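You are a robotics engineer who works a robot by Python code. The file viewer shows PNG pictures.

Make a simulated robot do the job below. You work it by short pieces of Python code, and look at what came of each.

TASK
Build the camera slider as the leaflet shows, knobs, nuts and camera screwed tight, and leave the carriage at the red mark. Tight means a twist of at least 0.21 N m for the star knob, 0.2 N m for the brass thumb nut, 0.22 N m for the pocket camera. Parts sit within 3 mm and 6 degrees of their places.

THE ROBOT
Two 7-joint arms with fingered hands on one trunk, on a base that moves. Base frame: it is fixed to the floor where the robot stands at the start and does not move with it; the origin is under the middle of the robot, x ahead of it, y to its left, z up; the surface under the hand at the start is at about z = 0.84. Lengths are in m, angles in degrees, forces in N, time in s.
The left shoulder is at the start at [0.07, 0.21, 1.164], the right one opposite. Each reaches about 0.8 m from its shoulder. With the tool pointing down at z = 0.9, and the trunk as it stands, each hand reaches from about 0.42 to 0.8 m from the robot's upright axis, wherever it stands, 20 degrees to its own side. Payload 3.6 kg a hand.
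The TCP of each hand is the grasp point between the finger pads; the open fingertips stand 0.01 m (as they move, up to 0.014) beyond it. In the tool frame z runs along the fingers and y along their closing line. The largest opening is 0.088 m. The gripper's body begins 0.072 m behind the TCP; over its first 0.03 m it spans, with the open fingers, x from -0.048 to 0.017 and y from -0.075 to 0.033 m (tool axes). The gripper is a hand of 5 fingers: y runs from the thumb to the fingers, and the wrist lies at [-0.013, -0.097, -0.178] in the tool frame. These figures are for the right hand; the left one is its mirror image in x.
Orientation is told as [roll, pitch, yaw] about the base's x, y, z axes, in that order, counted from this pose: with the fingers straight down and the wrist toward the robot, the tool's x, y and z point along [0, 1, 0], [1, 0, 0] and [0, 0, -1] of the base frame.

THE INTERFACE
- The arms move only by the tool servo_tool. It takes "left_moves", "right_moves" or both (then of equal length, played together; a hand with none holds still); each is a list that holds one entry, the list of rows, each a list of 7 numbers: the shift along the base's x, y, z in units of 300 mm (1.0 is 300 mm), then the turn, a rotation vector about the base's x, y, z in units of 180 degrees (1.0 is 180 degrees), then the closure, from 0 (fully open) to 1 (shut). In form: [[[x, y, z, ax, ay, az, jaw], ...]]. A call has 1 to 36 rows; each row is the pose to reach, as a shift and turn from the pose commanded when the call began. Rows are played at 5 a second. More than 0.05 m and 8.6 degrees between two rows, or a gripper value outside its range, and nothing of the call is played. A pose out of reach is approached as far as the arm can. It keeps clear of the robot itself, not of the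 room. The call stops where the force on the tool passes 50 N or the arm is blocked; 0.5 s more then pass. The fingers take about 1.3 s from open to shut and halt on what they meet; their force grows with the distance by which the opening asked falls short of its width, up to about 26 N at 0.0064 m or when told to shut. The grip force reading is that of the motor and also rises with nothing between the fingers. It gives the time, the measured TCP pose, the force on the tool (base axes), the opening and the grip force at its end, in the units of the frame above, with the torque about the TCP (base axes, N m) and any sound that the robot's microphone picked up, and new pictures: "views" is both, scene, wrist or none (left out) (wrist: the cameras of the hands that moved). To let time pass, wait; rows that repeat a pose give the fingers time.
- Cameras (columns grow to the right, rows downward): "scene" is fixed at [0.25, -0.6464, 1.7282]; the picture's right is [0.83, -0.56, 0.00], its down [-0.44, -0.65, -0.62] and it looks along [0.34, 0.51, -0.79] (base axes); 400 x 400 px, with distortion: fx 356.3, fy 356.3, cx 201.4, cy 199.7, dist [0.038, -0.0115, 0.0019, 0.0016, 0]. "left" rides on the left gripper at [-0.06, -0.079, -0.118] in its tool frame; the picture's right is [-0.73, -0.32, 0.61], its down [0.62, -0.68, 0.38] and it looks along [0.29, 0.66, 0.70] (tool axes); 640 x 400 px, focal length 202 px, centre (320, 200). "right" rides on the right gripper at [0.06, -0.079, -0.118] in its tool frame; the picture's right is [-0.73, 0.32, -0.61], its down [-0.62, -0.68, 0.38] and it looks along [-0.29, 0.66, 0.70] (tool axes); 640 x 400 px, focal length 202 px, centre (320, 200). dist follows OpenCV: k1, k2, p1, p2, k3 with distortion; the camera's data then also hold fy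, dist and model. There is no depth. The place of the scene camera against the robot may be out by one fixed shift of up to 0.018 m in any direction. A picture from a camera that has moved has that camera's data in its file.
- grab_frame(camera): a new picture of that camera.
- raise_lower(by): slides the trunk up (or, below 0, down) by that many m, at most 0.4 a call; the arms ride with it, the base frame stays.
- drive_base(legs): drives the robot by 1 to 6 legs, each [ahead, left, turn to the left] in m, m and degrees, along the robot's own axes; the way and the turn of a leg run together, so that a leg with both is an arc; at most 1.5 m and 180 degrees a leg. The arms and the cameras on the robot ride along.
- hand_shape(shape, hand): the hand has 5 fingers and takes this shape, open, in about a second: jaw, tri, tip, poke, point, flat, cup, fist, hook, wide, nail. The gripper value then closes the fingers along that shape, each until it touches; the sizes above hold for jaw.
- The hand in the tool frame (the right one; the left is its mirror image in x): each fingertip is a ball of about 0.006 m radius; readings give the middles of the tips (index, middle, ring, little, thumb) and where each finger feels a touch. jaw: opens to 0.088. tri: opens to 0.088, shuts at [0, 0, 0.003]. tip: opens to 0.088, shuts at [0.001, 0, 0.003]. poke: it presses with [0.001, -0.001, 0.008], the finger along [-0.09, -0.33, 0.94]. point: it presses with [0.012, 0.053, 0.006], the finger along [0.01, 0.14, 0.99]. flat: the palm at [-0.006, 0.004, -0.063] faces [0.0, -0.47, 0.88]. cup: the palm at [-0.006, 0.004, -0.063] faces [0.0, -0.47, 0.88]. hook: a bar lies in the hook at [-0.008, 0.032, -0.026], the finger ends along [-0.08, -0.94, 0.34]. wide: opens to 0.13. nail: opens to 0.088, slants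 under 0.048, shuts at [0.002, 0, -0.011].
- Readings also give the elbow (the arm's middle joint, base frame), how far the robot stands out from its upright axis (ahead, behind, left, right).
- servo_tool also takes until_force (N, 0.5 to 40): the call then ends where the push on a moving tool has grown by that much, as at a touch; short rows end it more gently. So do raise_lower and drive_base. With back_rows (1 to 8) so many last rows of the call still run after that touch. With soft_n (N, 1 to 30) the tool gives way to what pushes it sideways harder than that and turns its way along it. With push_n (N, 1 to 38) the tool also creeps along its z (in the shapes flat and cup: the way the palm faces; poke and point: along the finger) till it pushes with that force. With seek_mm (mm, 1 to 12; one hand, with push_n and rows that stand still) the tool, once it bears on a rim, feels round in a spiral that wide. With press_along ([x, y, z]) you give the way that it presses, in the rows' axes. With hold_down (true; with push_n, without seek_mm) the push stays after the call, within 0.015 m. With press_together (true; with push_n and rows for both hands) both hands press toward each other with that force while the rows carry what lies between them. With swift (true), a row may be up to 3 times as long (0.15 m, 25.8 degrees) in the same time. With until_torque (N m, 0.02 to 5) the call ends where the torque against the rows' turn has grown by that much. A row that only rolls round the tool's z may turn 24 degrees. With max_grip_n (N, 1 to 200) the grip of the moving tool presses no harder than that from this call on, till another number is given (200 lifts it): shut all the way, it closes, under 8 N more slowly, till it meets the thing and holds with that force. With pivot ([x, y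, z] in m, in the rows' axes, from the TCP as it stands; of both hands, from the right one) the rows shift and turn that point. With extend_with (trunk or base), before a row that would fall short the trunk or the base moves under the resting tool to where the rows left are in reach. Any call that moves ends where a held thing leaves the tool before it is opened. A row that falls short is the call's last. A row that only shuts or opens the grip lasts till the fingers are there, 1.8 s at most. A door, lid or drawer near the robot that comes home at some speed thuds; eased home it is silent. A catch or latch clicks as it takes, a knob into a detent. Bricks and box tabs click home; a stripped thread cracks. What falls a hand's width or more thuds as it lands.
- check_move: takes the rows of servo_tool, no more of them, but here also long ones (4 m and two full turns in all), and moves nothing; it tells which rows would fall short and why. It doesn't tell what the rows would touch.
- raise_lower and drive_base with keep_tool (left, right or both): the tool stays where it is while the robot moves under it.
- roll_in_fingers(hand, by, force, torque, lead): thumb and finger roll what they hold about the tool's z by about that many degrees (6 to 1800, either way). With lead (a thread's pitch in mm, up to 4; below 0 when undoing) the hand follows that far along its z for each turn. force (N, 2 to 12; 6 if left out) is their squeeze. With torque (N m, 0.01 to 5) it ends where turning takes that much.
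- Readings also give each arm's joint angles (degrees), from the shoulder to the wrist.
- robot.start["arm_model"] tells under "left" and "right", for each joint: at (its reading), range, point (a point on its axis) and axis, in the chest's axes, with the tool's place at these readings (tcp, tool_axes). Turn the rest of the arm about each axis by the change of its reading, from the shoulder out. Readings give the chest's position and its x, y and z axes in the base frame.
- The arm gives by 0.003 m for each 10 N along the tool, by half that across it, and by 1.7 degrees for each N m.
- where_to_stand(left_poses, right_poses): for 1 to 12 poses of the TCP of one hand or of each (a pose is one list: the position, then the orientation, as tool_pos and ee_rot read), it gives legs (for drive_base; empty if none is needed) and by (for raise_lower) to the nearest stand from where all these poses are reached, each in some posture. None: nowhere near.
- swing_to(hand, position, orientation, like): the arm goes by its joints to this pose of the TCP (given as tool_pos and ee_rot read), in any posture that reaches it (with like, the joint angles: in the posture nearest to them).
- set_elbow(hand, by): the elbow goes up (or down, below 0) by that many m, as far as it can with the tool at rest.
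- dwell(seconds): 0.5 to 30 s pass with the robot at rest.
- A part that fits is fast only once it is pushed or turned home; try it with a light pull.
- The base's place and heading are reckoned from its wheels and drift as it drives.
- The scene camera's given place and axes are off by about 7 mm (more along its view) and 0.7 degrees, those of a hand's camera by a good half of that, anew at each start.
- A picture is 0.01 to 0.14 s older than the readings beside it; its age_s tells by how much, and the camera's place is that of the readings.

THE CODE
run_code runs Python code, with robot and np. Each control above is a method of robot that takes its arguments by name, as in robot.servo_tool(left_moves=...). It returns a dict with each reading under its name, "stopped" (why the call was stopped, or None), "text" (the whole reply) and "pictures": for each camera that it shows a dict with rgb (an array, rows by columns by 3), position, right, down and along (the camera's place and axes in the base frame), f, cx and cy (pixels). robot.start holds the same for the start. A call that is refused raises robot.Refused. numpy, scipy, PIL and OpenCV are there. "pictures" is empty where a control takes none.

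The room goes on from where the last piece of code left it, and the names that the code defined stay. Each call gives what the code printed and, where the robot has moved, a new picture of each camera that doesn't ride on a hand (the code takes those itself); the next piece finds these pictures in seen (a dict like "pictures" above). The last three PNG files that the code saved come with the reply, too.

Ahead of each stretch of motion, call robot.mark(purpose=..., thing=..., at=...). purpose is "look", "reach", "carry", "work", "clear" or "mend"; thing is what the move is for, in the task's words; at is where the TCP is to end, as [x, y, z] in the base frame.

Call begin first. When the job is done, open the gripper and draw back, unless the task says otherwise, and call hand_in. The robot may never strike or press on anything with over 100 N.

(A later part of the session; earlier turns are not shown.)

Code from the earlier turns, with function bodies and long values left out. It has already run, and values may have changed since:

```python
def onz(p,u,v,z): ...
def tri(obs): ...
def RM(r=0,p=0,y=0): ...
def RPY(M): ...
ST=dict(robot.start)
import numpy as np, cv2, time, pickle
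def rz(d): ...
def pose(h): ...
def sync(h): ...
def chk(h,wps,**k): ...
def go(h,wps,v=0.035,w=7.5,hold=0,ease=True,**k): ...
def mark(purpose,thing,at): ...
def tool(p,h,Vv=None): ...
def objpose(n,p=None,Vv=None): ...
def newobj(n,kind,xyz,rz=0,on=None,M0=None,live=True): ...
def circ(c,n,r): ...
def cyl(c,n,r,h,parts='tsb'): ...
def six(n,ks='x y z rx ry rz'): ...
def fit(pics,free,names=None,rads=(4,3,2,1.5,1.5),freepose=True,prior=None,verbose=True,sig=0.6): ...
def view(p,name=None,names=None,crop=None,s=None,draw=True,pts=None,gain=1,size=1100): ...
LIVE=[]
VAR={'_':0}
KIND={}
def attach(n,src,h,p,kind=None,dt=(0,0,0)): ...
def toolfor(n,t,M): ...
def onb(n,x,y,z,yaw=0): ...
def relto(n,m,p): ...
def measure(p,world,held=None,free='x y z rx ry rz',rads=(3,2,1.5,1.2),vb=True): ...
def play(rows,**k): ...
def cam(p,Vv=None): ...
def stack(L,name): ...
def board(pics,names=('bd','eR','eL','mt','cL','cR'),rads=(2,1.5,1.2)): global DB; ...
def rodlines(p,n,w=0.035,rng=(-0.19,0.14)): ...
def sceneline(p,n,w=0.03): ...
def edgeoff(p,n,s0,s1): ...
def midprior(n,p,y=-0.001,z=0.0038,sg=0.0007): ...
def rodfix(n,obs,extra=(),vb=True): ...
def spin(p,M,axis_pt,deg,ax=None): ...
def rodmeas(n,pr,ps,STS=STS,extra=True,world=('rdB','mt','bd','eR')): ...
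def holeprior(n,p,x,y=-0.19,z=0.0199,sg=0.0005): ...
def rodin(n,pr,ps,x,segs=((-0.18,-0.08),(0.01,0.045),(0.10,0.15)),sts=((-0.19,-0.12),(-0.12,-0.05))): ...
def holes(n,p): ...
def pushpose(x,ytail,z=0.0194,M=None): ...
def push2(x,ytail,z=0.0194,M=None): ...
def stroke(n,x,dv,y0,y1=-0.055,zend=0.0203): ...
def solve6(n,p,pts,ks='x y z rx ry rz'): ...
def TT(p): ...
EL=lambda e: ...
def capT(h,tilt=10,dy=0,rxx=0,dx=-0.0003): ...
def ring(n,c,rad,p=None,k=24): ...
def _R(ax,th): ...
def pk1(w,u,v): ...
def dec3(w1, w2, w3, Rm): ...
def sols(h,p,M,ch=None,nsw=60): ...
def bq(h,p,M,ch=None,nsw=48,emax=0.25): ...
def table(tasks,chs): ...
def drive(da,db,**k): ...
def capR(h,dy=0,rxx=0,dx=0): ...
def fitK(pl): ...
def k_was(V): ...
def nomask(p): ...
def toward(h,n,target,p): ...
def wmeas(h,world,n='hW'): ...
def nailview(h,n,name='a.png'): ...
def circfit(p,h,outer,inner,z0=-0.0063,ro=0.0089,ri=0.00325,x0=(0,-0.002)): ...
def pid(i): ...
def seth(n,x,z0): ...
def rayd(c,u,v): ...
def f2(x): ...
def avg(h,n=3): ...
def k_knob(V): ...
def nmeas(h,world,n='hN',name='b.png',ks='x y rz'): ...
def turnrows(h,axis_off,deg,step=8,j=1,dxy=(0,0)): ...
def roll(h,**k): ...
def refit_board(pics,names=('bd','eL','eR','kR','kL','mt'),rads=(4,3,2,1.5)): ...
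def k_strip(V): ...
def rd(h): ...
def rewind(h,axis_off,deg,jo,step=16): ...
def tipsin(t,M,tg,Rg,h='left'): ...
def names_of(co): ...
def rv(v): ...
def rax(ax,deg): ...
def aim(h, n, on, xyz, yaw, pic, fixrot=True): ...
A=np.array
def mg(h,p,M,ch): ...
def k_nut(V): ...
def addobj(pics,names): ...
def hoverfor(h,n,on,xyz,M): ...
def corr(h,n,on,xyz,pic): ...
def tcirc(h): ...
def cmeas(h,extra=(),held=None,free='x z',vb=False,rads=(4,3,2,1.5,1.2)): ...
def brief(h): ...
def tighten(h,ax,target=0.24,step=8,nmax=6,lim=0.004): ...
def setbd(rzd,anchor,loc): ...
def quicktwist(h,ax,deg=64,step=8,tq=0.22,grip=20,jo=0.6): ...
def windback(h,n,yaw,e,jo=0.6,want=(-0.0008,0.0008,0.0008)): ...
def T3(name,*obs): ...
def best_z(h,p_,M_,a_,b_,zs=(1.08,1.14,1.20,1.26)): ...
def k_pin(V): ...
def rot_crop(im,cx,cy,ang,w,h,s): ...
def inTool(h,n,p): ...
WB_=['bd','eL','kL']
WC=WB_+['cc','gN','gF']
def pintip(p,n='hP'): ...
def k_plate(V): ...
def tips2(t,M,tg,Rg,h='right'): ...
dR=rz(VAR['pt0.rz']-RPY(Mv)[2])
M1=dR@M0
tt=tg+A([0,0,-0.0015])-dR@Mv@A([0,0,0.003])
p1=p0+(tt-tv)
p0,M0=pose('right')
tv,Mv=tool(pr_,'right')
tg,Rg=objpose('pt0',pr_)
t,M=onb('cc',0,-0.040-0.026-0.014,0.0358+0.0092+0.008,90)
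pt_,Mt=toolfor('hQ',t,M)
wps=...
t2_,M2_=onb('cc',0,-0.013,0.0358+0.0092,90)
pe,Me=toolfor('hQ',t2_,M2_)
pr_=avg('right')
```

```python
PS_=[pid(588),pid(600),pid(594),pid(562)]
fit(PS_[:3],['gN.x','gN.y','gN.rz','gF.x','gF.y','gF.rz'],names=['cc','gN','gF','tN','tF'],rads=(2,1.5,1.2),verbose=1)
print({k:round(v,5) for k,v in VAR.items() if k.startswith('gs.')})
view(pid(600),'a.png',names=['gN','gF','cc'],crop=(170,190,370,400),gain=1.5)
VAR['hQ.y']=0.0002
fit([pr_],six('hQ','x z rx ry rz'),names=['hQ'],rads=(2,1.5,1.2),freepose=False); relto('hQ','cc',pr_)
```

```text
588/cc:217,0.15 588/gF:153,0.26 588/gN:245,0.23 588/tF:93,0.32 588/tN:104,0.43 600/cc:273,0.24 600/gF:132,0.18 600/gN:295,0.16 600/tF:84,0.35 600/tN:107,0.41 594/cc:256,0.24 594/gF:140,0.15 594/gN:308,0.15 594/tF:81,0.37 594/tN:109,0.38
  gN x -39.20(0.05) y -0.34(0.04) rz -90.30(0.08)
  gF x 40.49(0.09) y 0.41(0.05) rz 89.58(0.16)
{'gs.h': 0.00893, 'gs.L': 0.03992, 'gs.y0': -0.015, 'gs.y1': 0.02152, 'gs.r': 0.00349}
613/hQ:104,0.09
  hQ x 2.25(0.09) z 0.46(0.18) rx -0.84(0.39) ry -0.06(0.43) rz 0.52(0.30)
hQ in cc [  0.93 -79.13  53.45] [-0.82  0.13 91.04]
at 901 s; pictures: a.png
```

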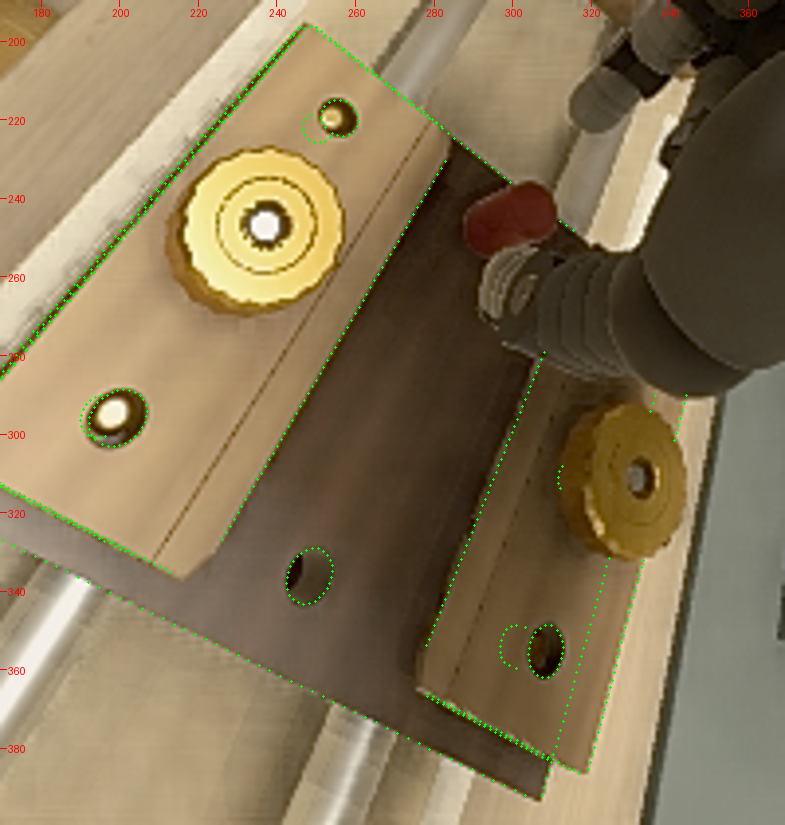

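```python
def qmeas(free='x z rx ry rz'):
    p=avg('right')
    fit([p],['cc.y','cc.rz'],names=WC+['tN','tF','pL'],rads=(4,3,2,1.5,1.2),verbose=False)
    fit([p],six('hQ',free),names=['hQ'],rads=(2,1.5,1.2),freepose=False); relto('hQ','cc',p); print('cc',round(VAR['cc.y']*1000,1),round(VAR['cc.rz'],2)); return p
p1,M1=aim('right','hQ','cc',(0.0006,-0.0685,0.0465),89.65,pr_)
r=go('right',[(p1,M1,1)],v=0.004,hold=1)
pr_=qmeas()
view(pr_,'a.png',names=['hQ','tN','tF','pL']+WC,crop=(250,140,390,280),gain=1.3)
```

```text
right t 902.6 rd [ 0.4631 -0.1421  0.9066] [21.  -0.5 85.8] cmd [ 0.4625 -0.1426  0.9076] [20.8 -0.2 85.5] F [ 0.3 -0.6  1.7] T [0.05 0.   0.02] w 0.047 ff 5.1 q [86, 14, -121, 114, 82, -21, 19] elb [ 0.57 -0.5   1.21]
  > right_touch: [[0.0002, 0.0267, 0.0046], -, -, -, [-0.0001, -0.0257, 0.002]]
616/hQ:103,0.08
  hQ x 2.27(0.09) z 0.57(0.17) rx -1.44(0.36) ry -1.06(0.42) rz 0.65(0.31)
hQ in cc [  0.39 -67.78  45.35] [-0.44 -1.31 89.69]
cc 33.7 -0.82
at 903 s; pictures: scene, a.png
```

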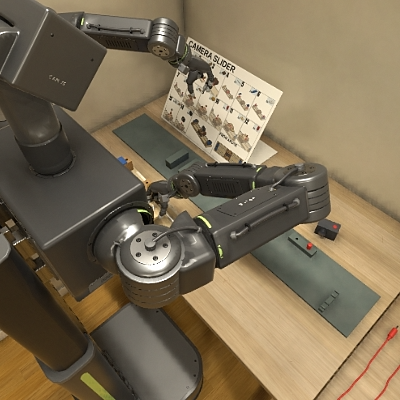

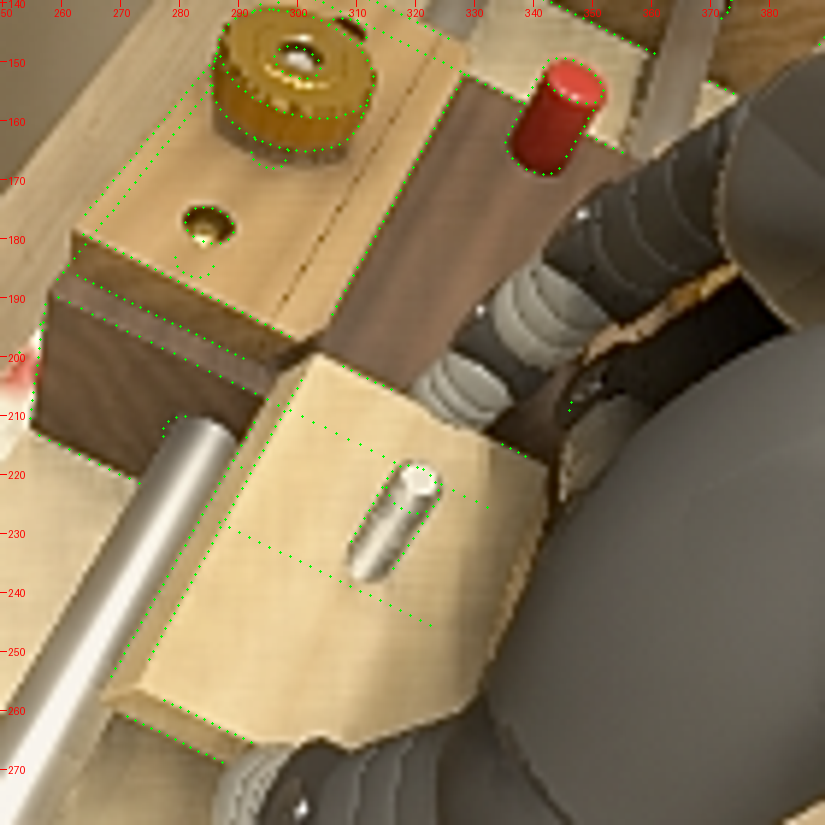

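```python
tc,Rc=objpose('cc',pr_); u=Rc@rz(-0.35)@A([0,1.0,0]); p0,M0=pose('right')
mark('work','camera plate',p0+u*0.054)
rows=[(p0+[0.0002,0,0.0006]+u*s,M0,1) for s in (0.001,0.003,0.005,0.008,0.011,0.014)]
r=play({'right':rows})
pr_=qmeas()
view(pr_,'a.png',names=['hQ','tN','tF','pL']+WC,crop=(250,140,390,280),gain=1.3)
```

```text
right t 904.2 rd [ 0.4634 -0.1286  0.9074] [20.8 -0.6 85.7] cmd [ 0.4637 -0.1286  0.9082] [20.8 -0.2 85.5] F [ 0.7 -0.8  2.4] T [0.   0.02 0.03] w 0.047 ff 4.7 q [84, 13, -118, 112, 82, -24, 19] elb [ 0.57 -0.49  1.2 ]
  > right_touch: [[0.0005, 0.0259, 0.0041], -, -, -, [-0.0005, -0.0268, 0.0018]]
619/hQ:103,0.08
  hQ x 1.95(0.09) z 1.22(0.18) rx -1.35(0.37) ry -1.85(0.45) rz 0.62(0.31)
hQ in cc [ -0.17 -55.02  44.52] [-0.45 -2.12 89.7 ]
cc 34.0 -0.91
at 904 s; pictures: scene, a.png
```

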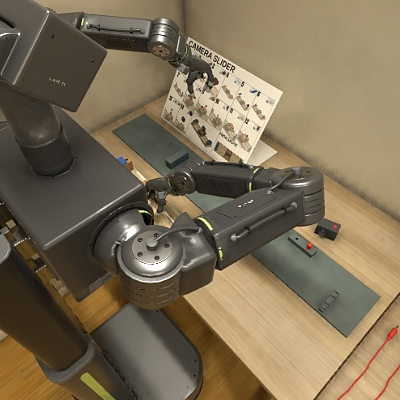

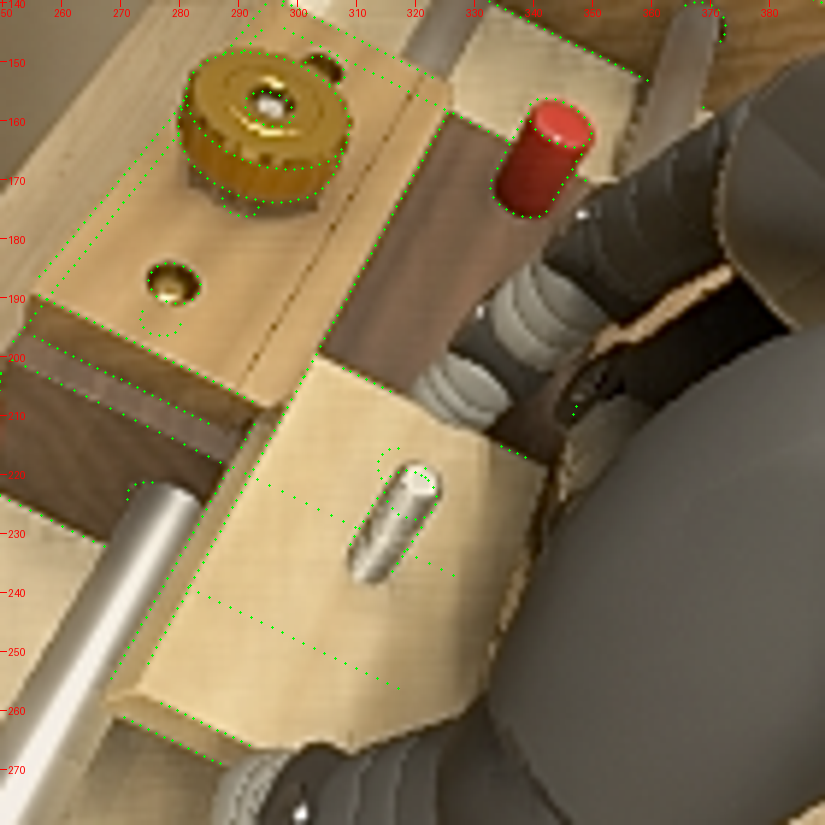

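```python
p0,M0=pose('right')
rows=[(p0+[0.0004,0,0.0009]+u*s,M0,1) for s in (0.003,0.008,0.014,0.020,0.026,0.030,0.032)]
r=play({'right':rows})
pr_=qmeas()
view(pr_,'a.png',names=['hQ','tN','tF','pL']+WC,crop=(250,150,390,290),gain=1.3)
```

```text
right t 905.9 rd [ 0.4651 -0.0973  0.9083] [21.1 -0.5 85.8] cmd [ 0.4662 -0.0967  0.909 ] [20.8 -0.2 85.5] F [-0.7  0.2 -0.5] T [-0.01  0.01 -0.03] w 0.0471 ff 5.2 q [82, 8, -116, 107, 84, -25, 18] elb [ 0.57 -0.47  1.19]
  > right_touch: [[0.0009, 0.0252, 0.0024], -, -, -, [0.0006, -0.0274, 0.0019]]
622/hQ:93,0.09
  hQ x 1.94(0.10) z 1.37(0.18) rx -0.19(0.50) ry -0.93(0.45) rz 0.51(0.38)
hQ in cc [  0.63 -23.81  45.8 ] [ 0.78 -1.16 89.4 ]
cc 34.3 -0.67
at 906 s; pictures: scene, a.png
```

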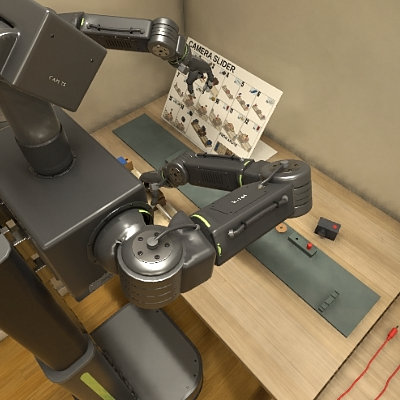

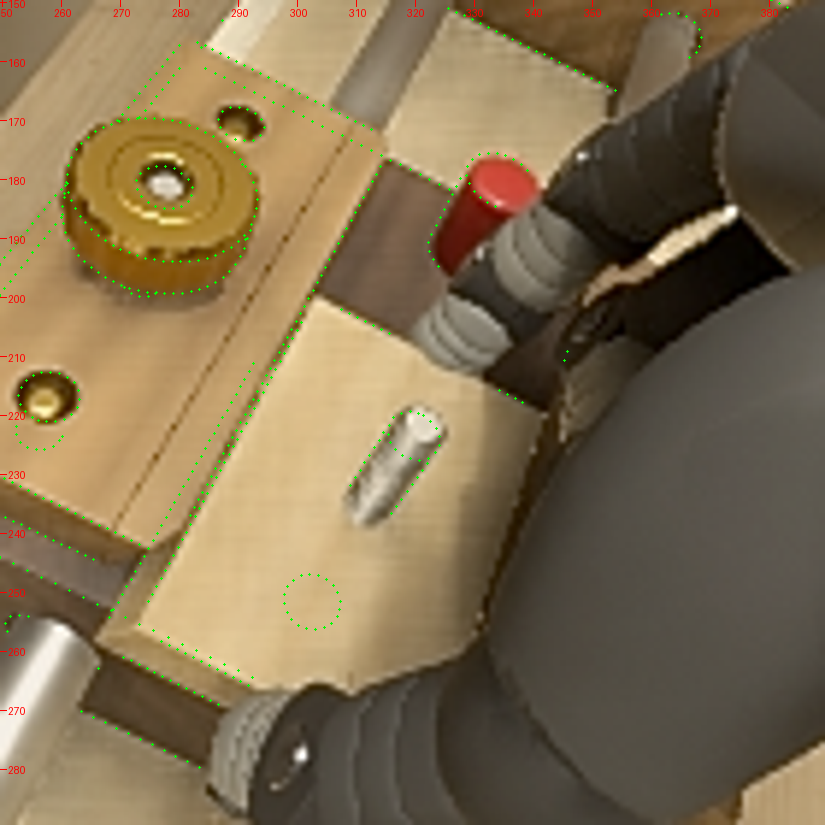

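```python
tv,Mv=tool(pr_,'right'); tq,Rq=objpose('hQ',pr_); tc,Rc=objpose('cc',pr_); p0,M0=pose('right')
xq=Rc.T@(tq-tc); LIVE.remove('hQ'); newobj('pt','plate',(xq[0],xq[1],0.045),89.6,on='cc')
stud=tc+Rc@A([xq[0],xq[1],0.045+0.0105])
mid=tv+Mv@A([0.0002,-0.0003,0.003]); d=stud-mid; print(np.round(d*1000,1))
rows=[(p0,M0,0.36),(p0,M0,0.35),(p0+d*0.5,M0,0.35),(p0+d,M0,0.36),(p0+d,M0,0.6),(p0+d,M0,0.82),(p0+d,M0,0.82)]
r=play({'right':rows})
pr_=avg('right'); fit([pr_],['cc.y','cc.rz'],names=WC+['tN','tF','pL'],rads=(4,3,2,1.5,1.2),verbose=False)
fit([pr_],['pt.x','pt.y','pt.z'],names=['pt'],rads=(2,1.5,1.2),freepose=False)
tv,Mv=tool(pr_,'right'); tq,Rq=objpose('pt',pr_); print(tips2(tv,Mv,tq,Rq))
view(pr_,'a.png',names=['pt','tN','tF','pL']+WC,crop=(250,150,390,290),gain=1.3)
```

```text
[-1.   0.6 11.8]
right t 910.3 rd [ 0.467  -0.0956  0.9202] [21.1 -0.6 85.8] cmd [ 0.4653 -0.0961  0.9209] [20.8 -0.2 85.5] F [-0.   1.1  0.3] T [0.02 0.01 0.01] w 0.0157 ff 0.1 q [84, 8, -115, 108, 85, -26, 19] elb [ 0.57 -0.47  1.2 ]
  > left_mean force: [0.07, -0.05, -0.16] | right_mean force: [-0.03, 0.15, -0.12]
625/pt:123,0.14
  pt x 0.74(0.07) y -24.16(0.19) z 46.02(0.46)
[array([16.8, -1.9,  8.4]), array([-12.5,  -1.3,   8.9])]
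at 910 s; pictures: scene, a.png
```

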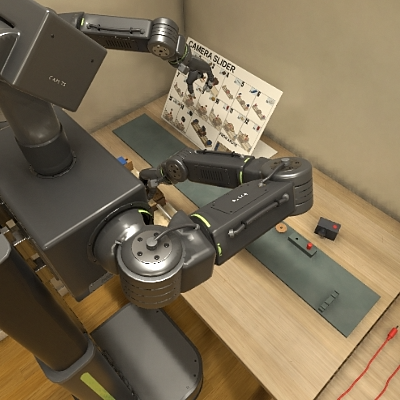

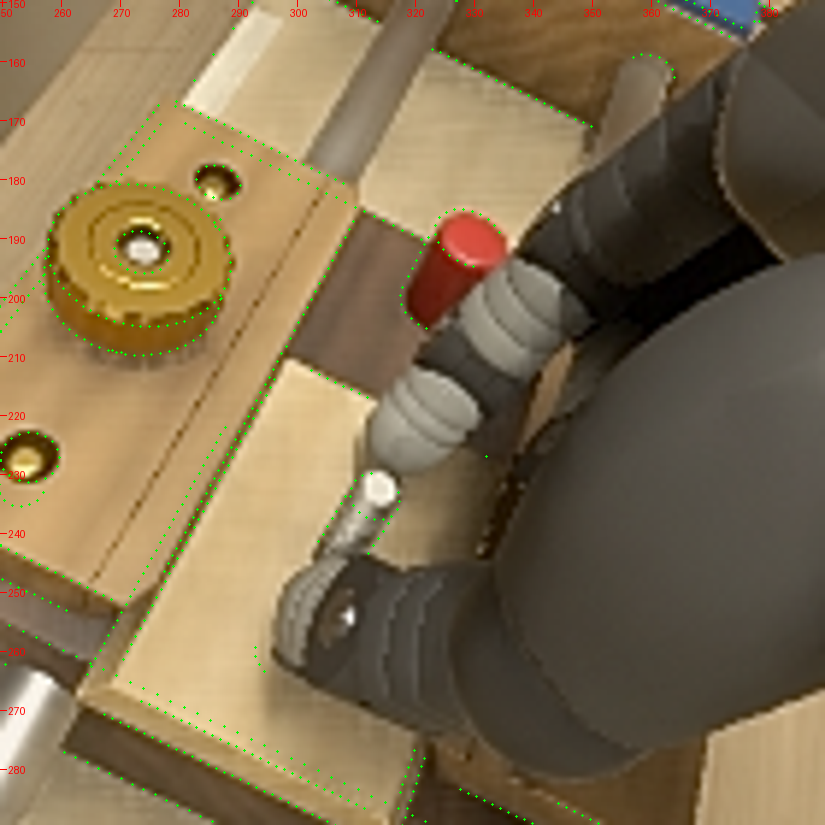

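```python
p0,M0=pose('right'); d=Rq@A([-0.0018,0.0015,0])
r=play({'right':[(p0+d,M0,0.85),(p0+d,M0,1),(p0+d,M0,1)]},max_grip_n=2)
pr_=avg('right'); fit([pr_],['cc.y','cc.rz'],names=WC+['tN','tF','pL'],rads=(4,3,2,1.5,1.2),verbose=False)
VAR['pt.z']=0.0452; fit([pr_],['pt.x','pt.y'],names=['pt'],rads=(2,1.5,1.2),freepose=False)
p0,M0=pose('right'); D=0.0002-VAR['pt.y']; print(D)
rows=[(p0+u*D*f_,M0,1) for f_ in (0.12,0.35,0.6,0.8,0.93,1.0)]
r=play({'right':rows})
VAR['pt.y']=0.0
pr_=avg('right'); fit([pr_],['cc.y','cc.rz'],names=WC+['tN','tF','pL'],rads=(4,3,2,1.5,1.2),verbose=2)
fit([pr_],['pt.x','pt.y'],names=['pt'],rads=(3,2,1.5,1.2),freepose=False)
view(pr_,'a.png',names=['pt','tN','tF','pL']+WC,crop=(230,170,390,330),gain=1.3)
```

```text
right t 911.9 rd [ 0.4653 -0.0982  0.9206] [21.1 -0.6 85.8] cmd [ 0.4637 -0.0978  0.9209] [20.8 -0.2 85.5] F [ 0.3 -0.3  0.2] T [ 0.01  0.01 -0.01] w 0.0014 ff 2.0 q [84, 8, -115, 109, 84, -26, 20] elb [ 0.57 -0.47  1.2 ]
  > left_mean force: [-0.2, 0.03, -0.13] | right_mean force: [0.05, -0.3, 0.35] | right_touch: [[0.0, 0.0027, 0.0028], -, -, -, [0.0008, -0.002, 0.0038]]
628/pt:105,0.17
  pt x 0.88(0.08) y -23.29(0.08)
0.023492233292183237
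right t 913.4 rd [ 0.4656 -0.0754  0.9211] [21.1 -0.5 85.8] cmd [ 0.4653 -0.0744  0.9208] [20.8 -0.2 85.5] F [-0.3 -0.5  0. ] T [ 0.02 -0.    0.02] w 0.0014 ff 2.1 q [83, 5, -114, 105, 85, -27, 19] elb [ 0.57 -0.45  1.2 ]
  > right_touch: [[-0.0004, 0.0034, 0.0029], -, -, -, [-0.0004, -0.0023, 0.0033]]
631/bd:65,0.22 631/cc:193,0.24 631/eL:96,0.24 631/gF:94,0.18 631/gN:175,0.23 631/kL:58,0.17 631/pL:13,0.87 631/tN:82,0.44
  cc y 33.87(0.34) rz -0.72(0.07)
  r138 x 0.99(0.06) y 0.37(0.37) z -0.58(0.11) rx -0.04(0.06) ry 0.05(0.07) rz 0.03(0.05)
631/pt:92,0.19
  pt x 0.83(0.09) y 0.10(0.09)
at 913 s; pictures: scene, a.png
```

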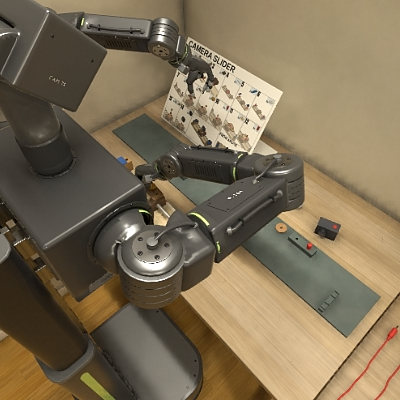

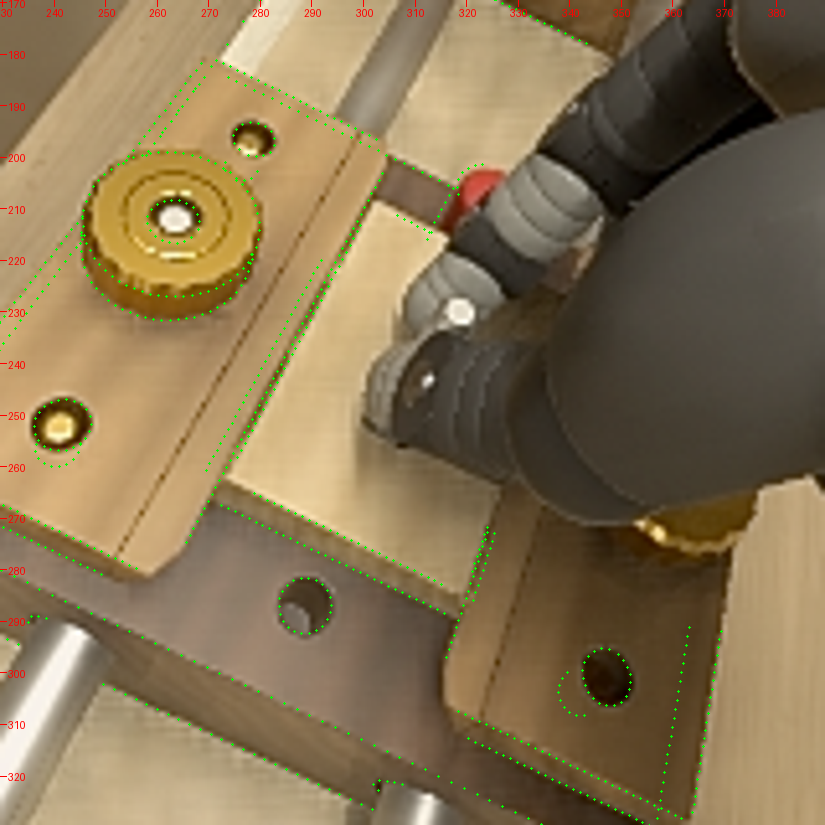

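```python
p0,M0=pose('right'); p0=p0+u*0.0008
mark('clear','camera plate',p0+[0,0,0.03])
r=play({'right':[(p0,M0,1),(p0,M0,0.84),(p0,M0,0.82),(p0+[0,0,0.008],M0,0.82),(p0+[0,0,0.02],M0,0.8)]},quiet=True)
pk=avg('right')
hv=A([0.7107,-0.5040,0.880+0.022]); M55=RM(0,0,55)
wps=[(p0+[0.008,-0.015,0.045],RM(18,0,84),0.75),(A([0.57,-0.26,0.98]),RM(8,0,72),0.65),(hv+[-0.03,0.05,0.035],RM(1,0,57),0.6),(hv,M55,0.6)]
mark('reach','red pin',hv)
r=go('right',wps)
pr_=avg('right'); measure(pr_,['mt'],vb=False)
fit([pr_],['p2.x','p2.y'],names=['p2'],rads=(4,3,2,1.2,1.0),freepose=False)
e,Mv=inTool('right','p2',pr_)
view(pr_,'a.png',names=['p2'],crop=(260,200,360,300),gain=1.3)
fit([pk],['cc.y','cc.rz'],names=WC+['tN','tF'],rads=(4,3,2,1.5,1.2),verbose=2); fit([pk],['pt.x','pt.y'],names=['pt'],rads=(2,1.5,1.2),freepose=False)
```

```text
right t 920.5 rd [ 0.7112 -0.5039  0.9019] [ 0.2  0.3 55.2] cmd [ 0.7107 -0.504   0.902 ] [ 0.  0. 55.] F [ 0.1 -0.3 -0.1] T [-0.02 -0.01  0.  ] w 0.031 ff 0.1 q [88, 62, -118, 94, 114, -29, -42] elb [ 0.44 -0.71  1.23]
637/p2:40,0.17
  p2 x 710.99(0.16) y -504.19(0.13)
p2 in tool [-0.8  0.1 21.4]
634/bd:79,0.31 634/cc:190,0.27 634/eL:85,0.22 634/gF:92,0.12 634/gN:165,0.24 634/kL:46,0.18 634/tF:3,0.40 634/tN:75,0.33
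  cc y 33.90(0.34) rz -0.69(0.08)
  r139 x 1.24(0.08) y 0.08(0.38) z -0.69(0.14) rx -0.07(0.07) ry 0.05(0.08) rz 0.03(0.05)
634/pt:99,0.23
  pt x 1.10(0.11) y 1.72(0.09)
at 921 s; pictures: scene, a.png
```

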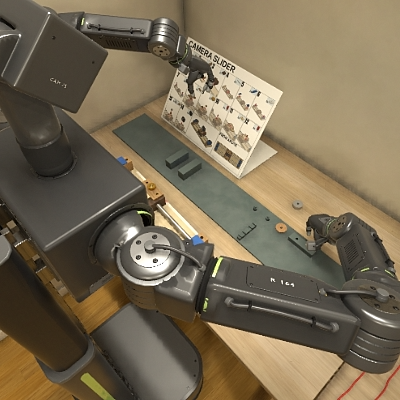

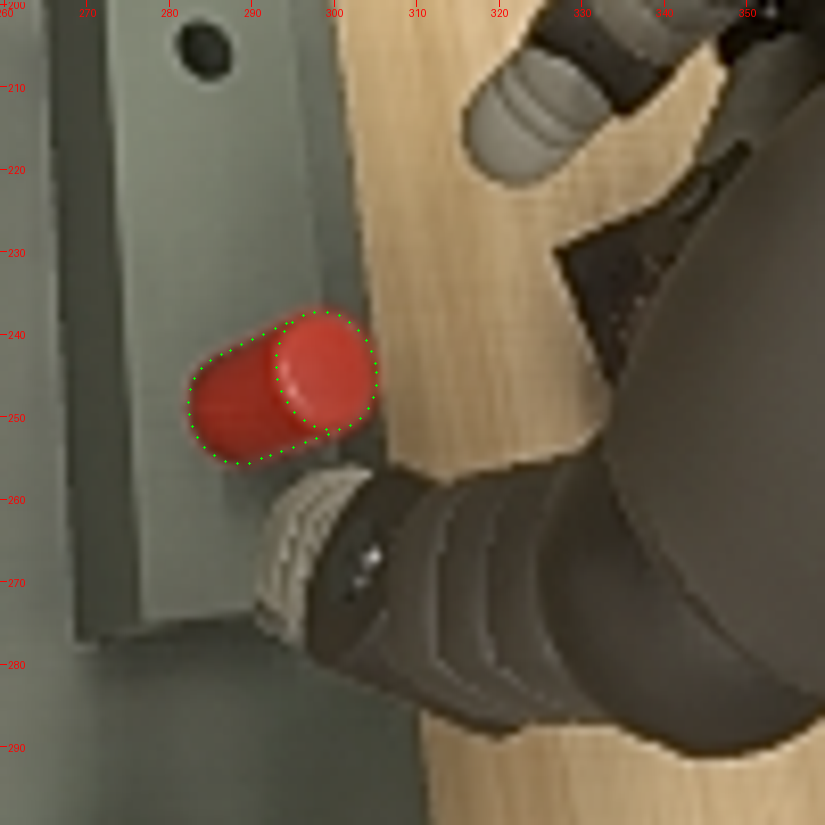

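```python
p0,M0=pose('right'); d=Mv@(e-A([0.0001,0,-0.0004]))
r=go('right',[(p0+d+[0,0,0.008],M0,0.68),(p0+d,M0,0.74)],v=0.010,hold=1)
pr_=avg('right'); measure(pr_,['mt'],vb=False)
fit([pr_],['p2.x','p2.y'],names=['p2'],rads=(3,2,1.2,1.0),freepose=False)
e,Mv=inTool('right','p2',pr_)
p0,M0=pose('right'); d=Mv@(e-A([0.0,-0.0002,-0.0004]))*0.8
if np.linalg.norm(d)<0.0005: d=d*0
r=play({'right':[(p0+d,M0,0.8),(p0+d,M0,1),(p0+d,M0,1)]},max_grip_n=3)
pr_=avg('right'); measure(pr_,['mt'],vb=False)
fit([pr_],['p2.x','p2.y'],names=['p2'],rads=(2,1.2,1.0),freepose=False); e,Mv=inTool('right','p2',pr_)
view(pr_,'a.png',names=['p2'],crop=(280,200,360,280),gain=1.3)
```

```text
right t 921.9 rd [ 0.7136 -0.5057  0.8797] [ 0.2  0.3 55.2] cmd [ 0.7113 -0.5045  0.8802] [ 0.  0. 55.] F [ 0.1 -0.3 -0.1] T [0.   0.01 0.  ] w 0.0218 ff 0.1 q [84, 60, -116, 91, 116, -27, -45] elb [ 0.44 -0.7   1.21]
640/p2:42,0.17
  p2 x 710.92(0.16) y -504.55(0.13)
p2 in tool [ 1.3  0.  -1.1]
right t 923.3 rd [ 0.7114 -0.5038  0.8805] [ 0.2  0.3 55.2] cmd [ 0.7106 -0.5037  0.8808] [ 0.  0. 55.] F [-0.2  0.2  0.9] T [-0.07  0.   -0.01] w 0.0082 ff 3.4 q [84, 60, -116, 92, 115, -27, -44] elb [ 0.44 -0.7   1.21]
  > left_mean force: [0.02, 0.26, -0.21] | right_mean force: [0.15, 0.25, 0.16] | right_touch: [[-0.0002, 0.0053, 0.0041], -, -, -, [-0.0012, -0.0067, 0.0021]]
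643/p2:14,0.09
  p2 x 710.66(0.24) y -505.09(0.24)
p2 in tool [-0.9 -0.4 -0.1]
at 923 s; pictures: scene, a.png
```

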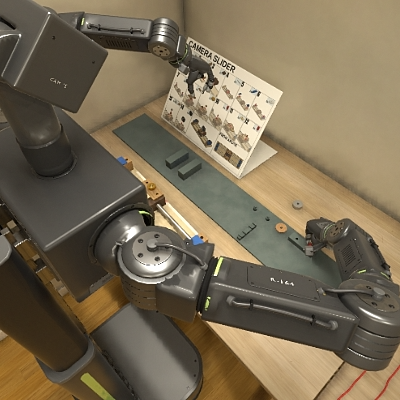

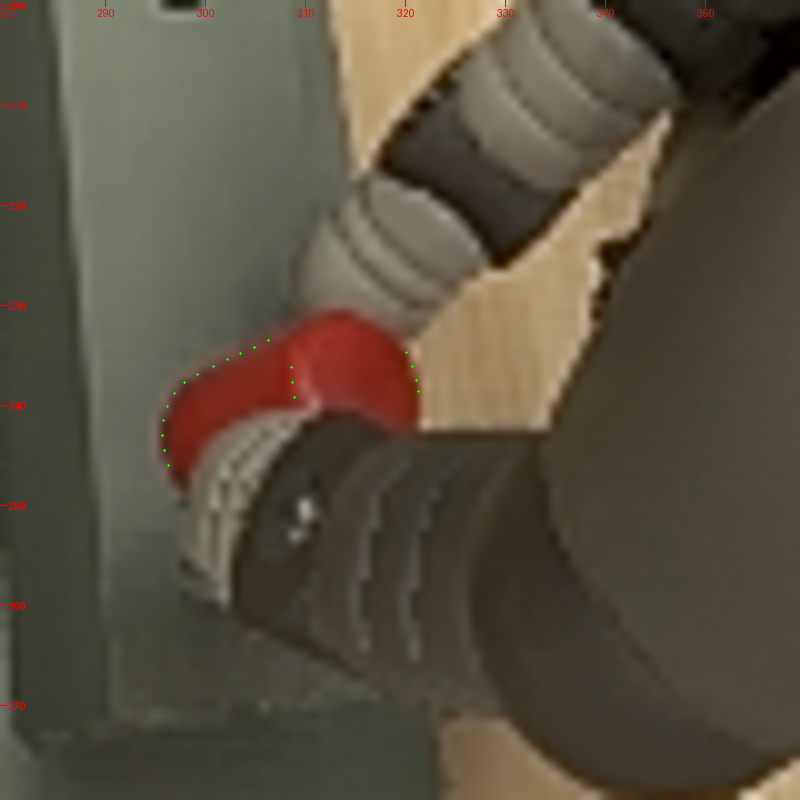

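```python
attach('hP','p2','right',pr_)
MP_=RM(0,0,78); hv=hoverfor('right','hP','cc',(0,-0.0329,0.0358+0.0268+0.005),MP_)
p0,M0=pose('right')
wps=[(p0+[0,0,0.02],M0,1),(A([0.68,-0.46,0.95]),RM(0,0,60),1),(A([0.57,-0.28,0.975]),RM(0,0,72),1),(hv+[0.012,-0.035,0.028],RM(0,0,78),1),(hv,MP_,1)]
print(chk('right',wps).split('\n')[0])
mark('carry','red pin',hv)
r=go('right',wps,v=0.035)
WC=WB_+['cc','gN','gF']
pr_=cmeas('right',extra=['tN','tF'],vb=True); fit([pr_],six('hP','x y'),names=['hP'],rads=(2,1.2),freepose=False); tip,x,Rc=pintip(pr_)
view(pr_,'a.png',names=['hP','tN','tF','pt','pL']+WC,crop=(200,130,400,330),gain=1.4)
view(pr_,'b.png',names=['hP','cc'],crop=(270,215,335,275),gain=2.5,pts=[tip])
```

```text
every row is in reach
right t 927.7 rd [ 0.4605 -0.1057  0.9286] [ 0.   0.2 78.1] cmd [ 0.4624 -0.1052  0.9291] [ 0.  0. 78.] F [ 0.1 -0.4 -0.8] T [ 0.02 -0.04 -0.01] w 0.0079 ff 2.9 q [77, 9, -108, 123, 39, -55, 52] elb [ 0.56 -0.47  1.16]
  > right_touch: [[0.0005, 0.0052, 0.0031], -, -, -, [0.0001, -0.0073, 0.0029]]
646/bd:101,0.21 646/cc:231,0.18 646/eL:161,0.23 646/gF:3,0.29 646/gN:198,0.19 646/kL:64,0.18 646/tN:74,0.40
  cc y 34.18(0.33) rz -0.84(0.09)
  r143 x 1.43(0.07) y 0.67(0.37) z -0.42(0.16) rx 0.01(0.06) ry -0.02(0.06) rz 0.03(0.04)
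646/hP:12,0.18
  hP x -0.44(0.24) y -0.46(0.42)
tip in cc [ -0.9 -32.9  39.3]
at 928 s; pictures: scene, a.png, b.png
```

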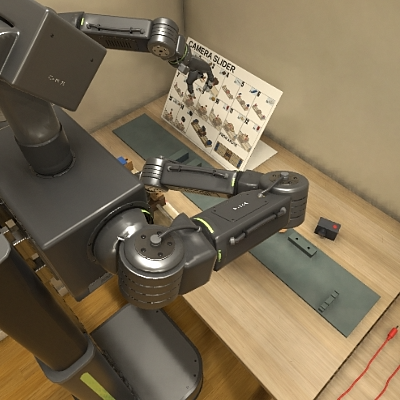

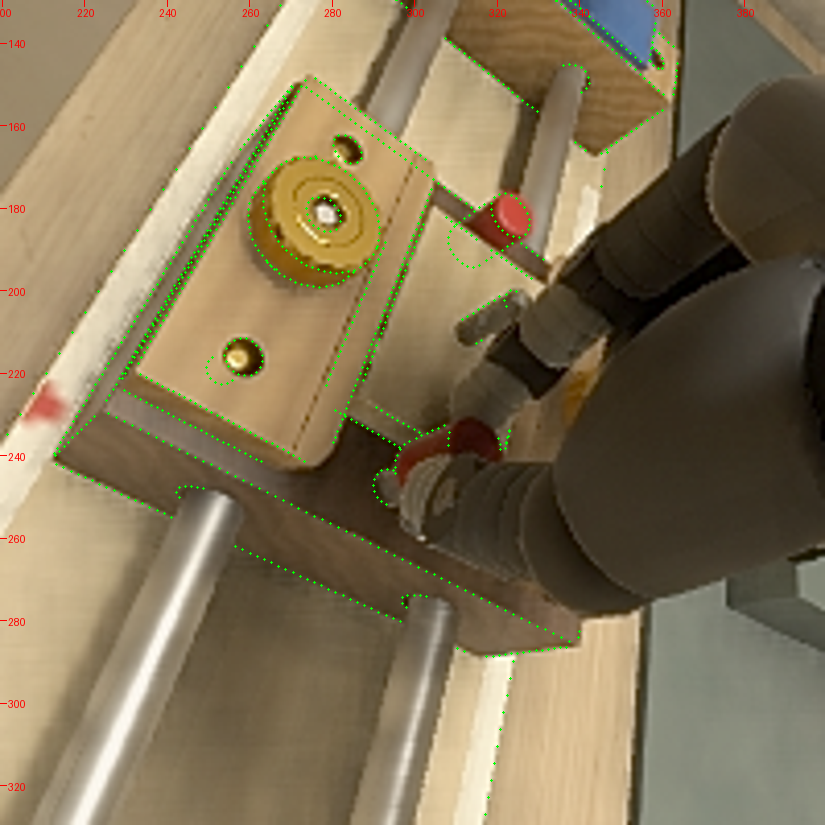

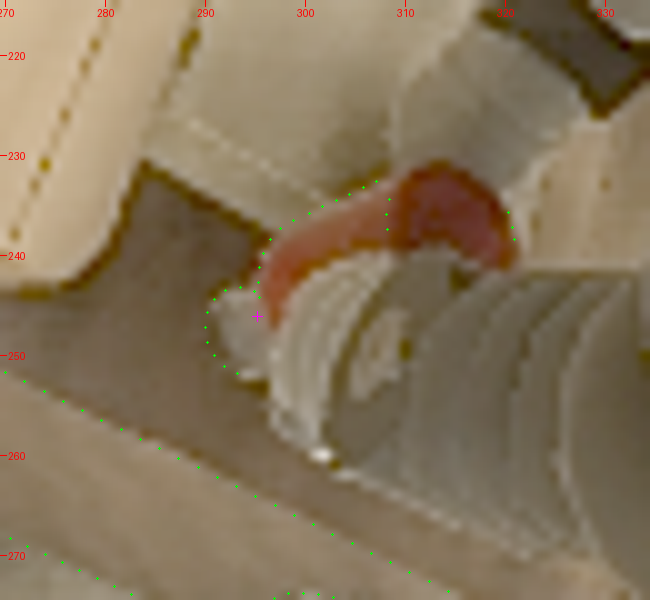

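```python
p0,M0=pose('right'); d=Rc@A([0.0006,0.0005,0])
mark('carry','red pin',p0+d+[0,0,-0.012])
r=play({'right':[(p0+d,M0,1)]*20},push_n=2.0); sync('right')
pr_=cmeas('right',extra=['tN','tF']); tip,x,Rc=pintip(pr_)
view(pr_,'b.png',names=['hP','cc'],crop=(270,205,345,275),gain=2.2,pts=[tip])
```

```text
right t 931.8 rd [ 0.4611 -0.107   0.9175] [ 0.   0.1 78.1] cmd [ 0.4611 -0.107   0.9175] [ 0.   0.1 78.1] F [-1.3 -0.9  2. ] T [0.01 0.01 0.03] w 0.0061 ff 3.4 q [75, 9, -109, 122, 37, -54, 52] elb [ 0.56 -0.47  1.16]
  > left_mean force: [0.11, -0.03, 0.01] | right_mean force: [0.05, 0.03, 0.15] | right_touch: [[0.001, 0.0069, 0.0055], -, -, -, [0.0, -0.0065, 0.0032]]
tip in cc [ -0.2 -32.7  28.6]
at 932 s; pictures: scene, b.png
```

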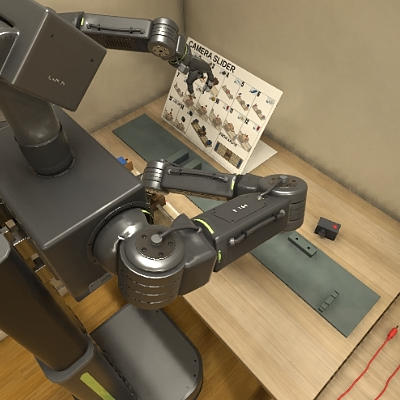

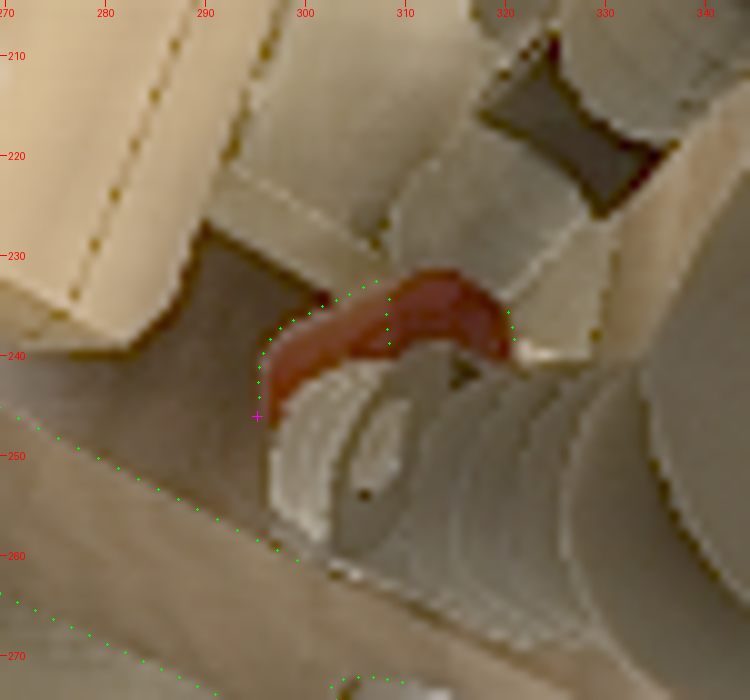

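```python
p0,M0=pose('right')
r=play({'right':[(p0+[0,0,0.0008],M0,0.82),(p0+[0,0,0.001],M0,0.81),(p0+[0,0,0.006],M0,0.81),(p0+[0,0,0.013],M0,0.81)]})
LIVE.remove('hP'); newobj('pR','pin',(0,-0.0329,0.0358+0.0173),0,on='cc')
pr_=cmeas('right',extra=['tN','tF'])
fit([pr_],['pR.z'],names=['pR'],rads=(2,1.5,1.2),freepose=False); fit([pr_],['pt.x','pt.y'],names=['pt'],rads=(2,1.5,1.2),freepose=False)
addobj([pk],['pL']); fit([pid(646)],['pL.z'],names=['pL'],rads=(1.5,1.2),freepose=False)
view(pr_,'a.png',names=['pR','cc','pt'],crop=(265,195,355,285),gain=2.0)
```

```text
right t 933.9 rd [ 0.4621 -0.1059  0.9302] [ 0.   0.1 78.1] cmd [ 0.4611 -0.107   0.9305] [ 0.   0.1 78.1] F [-0.1 -1.2  0.3] T [-0.04  0.06  0.01] w 0.0194 ff 0.1 q [77, 9, -108, 123, 39, -55, 52] elb [ 0.56 -0.47  1.17]
652/pR:15,0.41
  pR z 52.20(0.55)
652/pt:94,0.20
  pt x 1.46(0.11) y 2.25(0.13)
646/pL:28,0.26
  pL z 54.34(0.27)
at 934 s; pictures: scene, a.png
```

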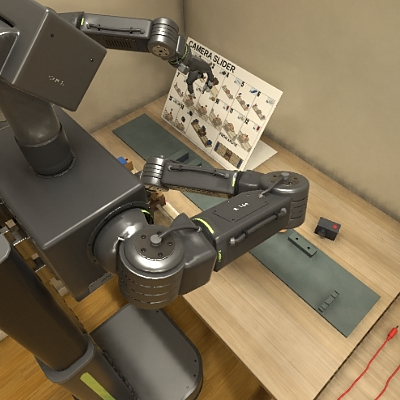

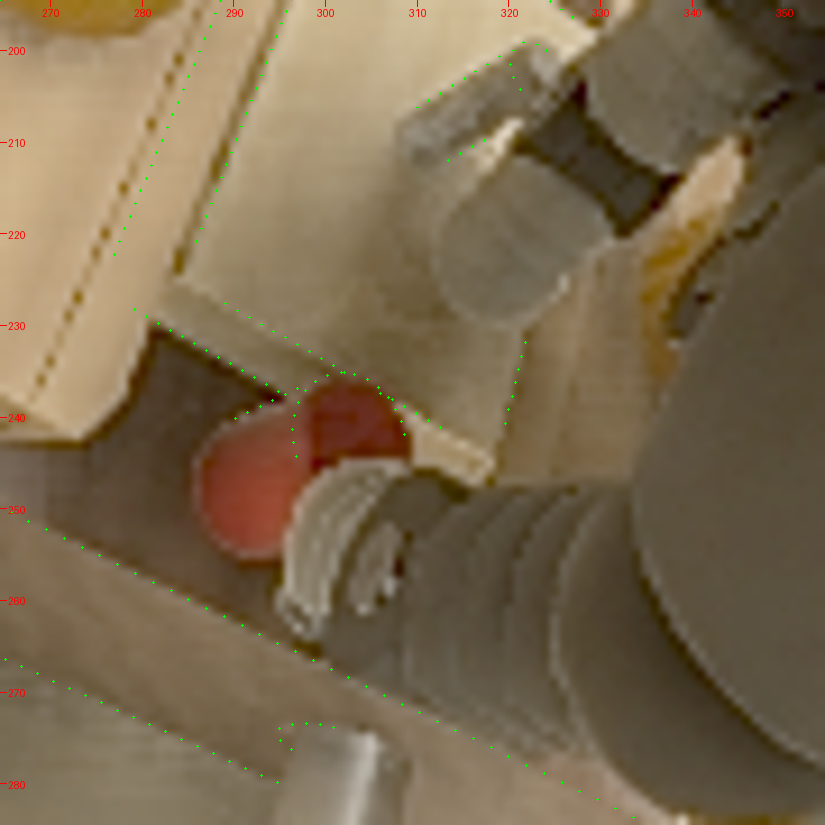

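```python
VAR['pR.z']=0.0531; VAR['pL.z']=0.0531; VAR['pt.z']=0.0456; VAR['pt.x']=0.0010; VAR['pt.y']=0.0017
def k_cork(V):
    ro=V.get('ck.ro',0.014); ri=V.get('ck.ri',0.0034); h=V.get('ck.h',0.0025)
    return [circ((0,0,0),(0,0,1),ri), cyl((0,0,-h),(0,0,1),ro,h)]
def k_spc(V):
    ro=V.get('sp.ro',0.013); ri=V.get('sp.ri',0.0034); h=V.get('sp.h',0.013)
    return [circ((0,0,0),(0,0,1),ri), cyl((0,0,-h),(0,0,1),ro,h)]
KIND['cork']=k_cork; KIND['spc']=k_spc
VAR.update({'ck.ro':0.014,'ck.ri':0.0034,'ck.h':0.0025,'sp.ro':0.013,'sp.ri':0.0034,'sp.h':0.013})
newobj('ck0','cork',(0.7110,-0.4086,0.8574),0); newobj('sp0','spc',(0.8162,-0.3865,0.8545),0)
PC=[pid(i) for i in (570,579,585,637,389,541)]; addobj(PC+[pid(603),pid(607)],['ck0','sp0'])
fit(PC,['ck0.x','ck0.y','ck0.z','ck.ro','ck.h'],names=['ck0'],rads=(2,1.5,1.2),freepose=False)
view(pid(579),'a.png',names=['ck0'],crop=(270,150,330,210),gain=1.3)
view(pid(541),'b.png',names=['ck0','sp0'],crop=(262,82,312,127),gain=1.3)
view(pid(603),'c.png',names=['sp0'],crop=(330,295,400,375),gain=1.0)
```

```text
570/ck0:100,0.17 579/ck0:112,0.31 585/ck0:106,0.29 637/ck0:98,0.11 389/ck0:62,0.20 541/ck0:44,0.23
  ck0 x 711.38(0.17) y -408.56(0.17) z 857.10(0.26)
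  ck ro 16.15(0.07) h 0.11(0.19)
at 934 s; pictures: a.png, b.png, c.png
```

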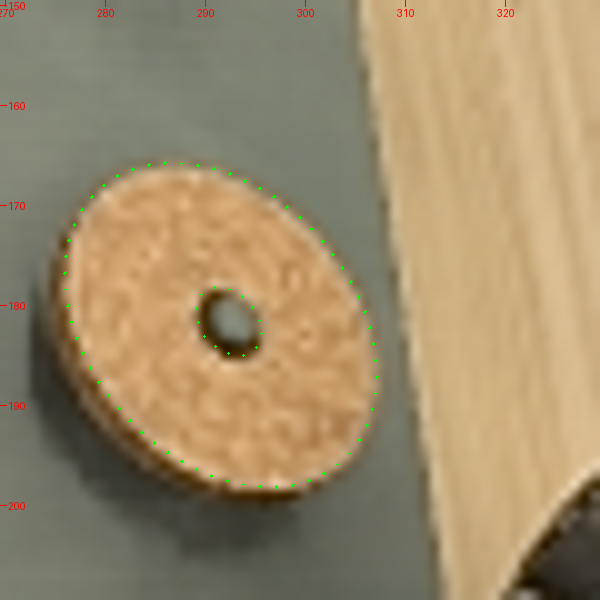

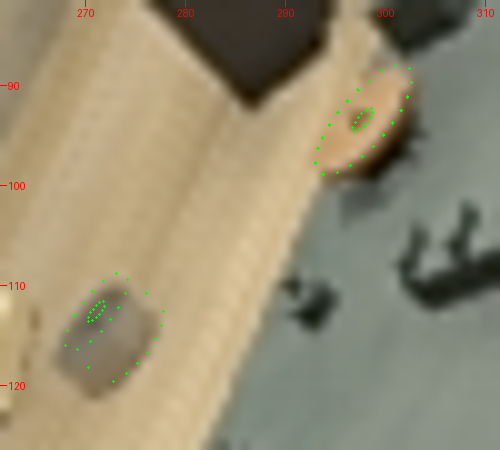

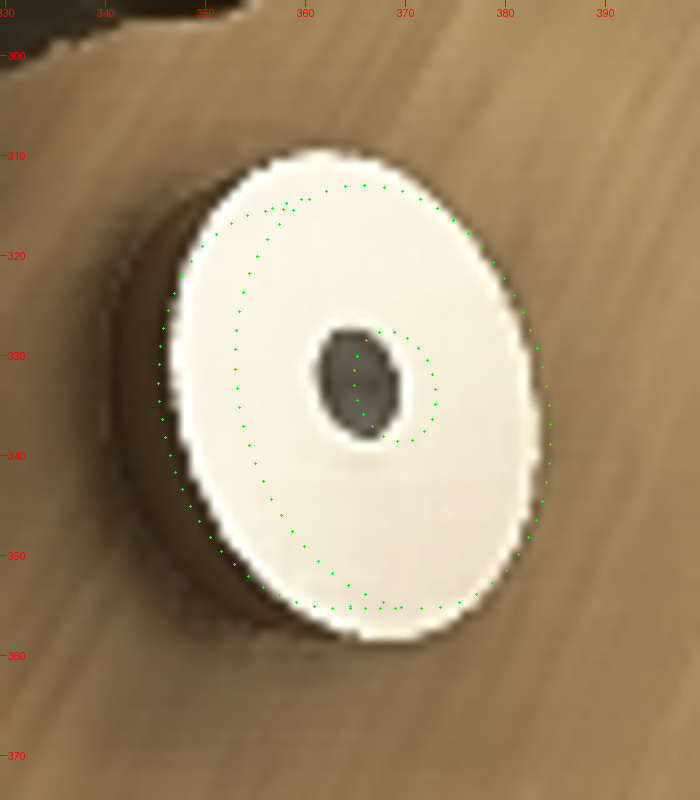

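```python
VAR['ck.h']=0.0028; VAR['ck.ro']=0.016
X=onz(cam(pid(603)),365.3,332.7,0.851); print(X, tri([(cam(pid(603)),365.3,332.7),(cam(pid(389)),316.6,181.7),(cam(pid(541)),271.3,112.7)]))
VAR.update({'sp0.x':X[0],'sp0.y':X[1],'sp0.z':0.851,'sp.ro':0.015,'sp.h':0.010})
fit([pid(603),pid(607),pid(389),pid(541)],['sp0.x','sp0.y','sp0.z','sp.ro','sp.h','sp.ri'],names=['sp0'],rads=(2,1.5,1.2),freepose=False)
view(pid(579),'a.png',names=['ck0'],crop=(270,150,330,210),gain=1.3)
view(pid(541),'b.png',names=['ck0','sp0'],crop=(262,82,312,127),gain=1.3)
view(pid(603),'c.png',names=['sp0'],crop=(330,295,400,375),gain=1.0)
```

```text
[ 0.81729408 -0.38616226  0.851     ] (array([ 0.81756003, -0.3856632 ,  0.85402577]), [0.0011, 0.0011, 0.0017])
603/sp0:110,0.48 607/sp0:113,0.12 389/sp0:38,0.15 541/sp0:30,0.49
  sp0 x 818.52(0.12) y -384.41(0.14) z 853.59(0.24)
  sp ro 14.85(0.07) h 11.51(0.43) ri 3.42(0.08)
at 934 s; pictures: a.png, b.png, c.png
```

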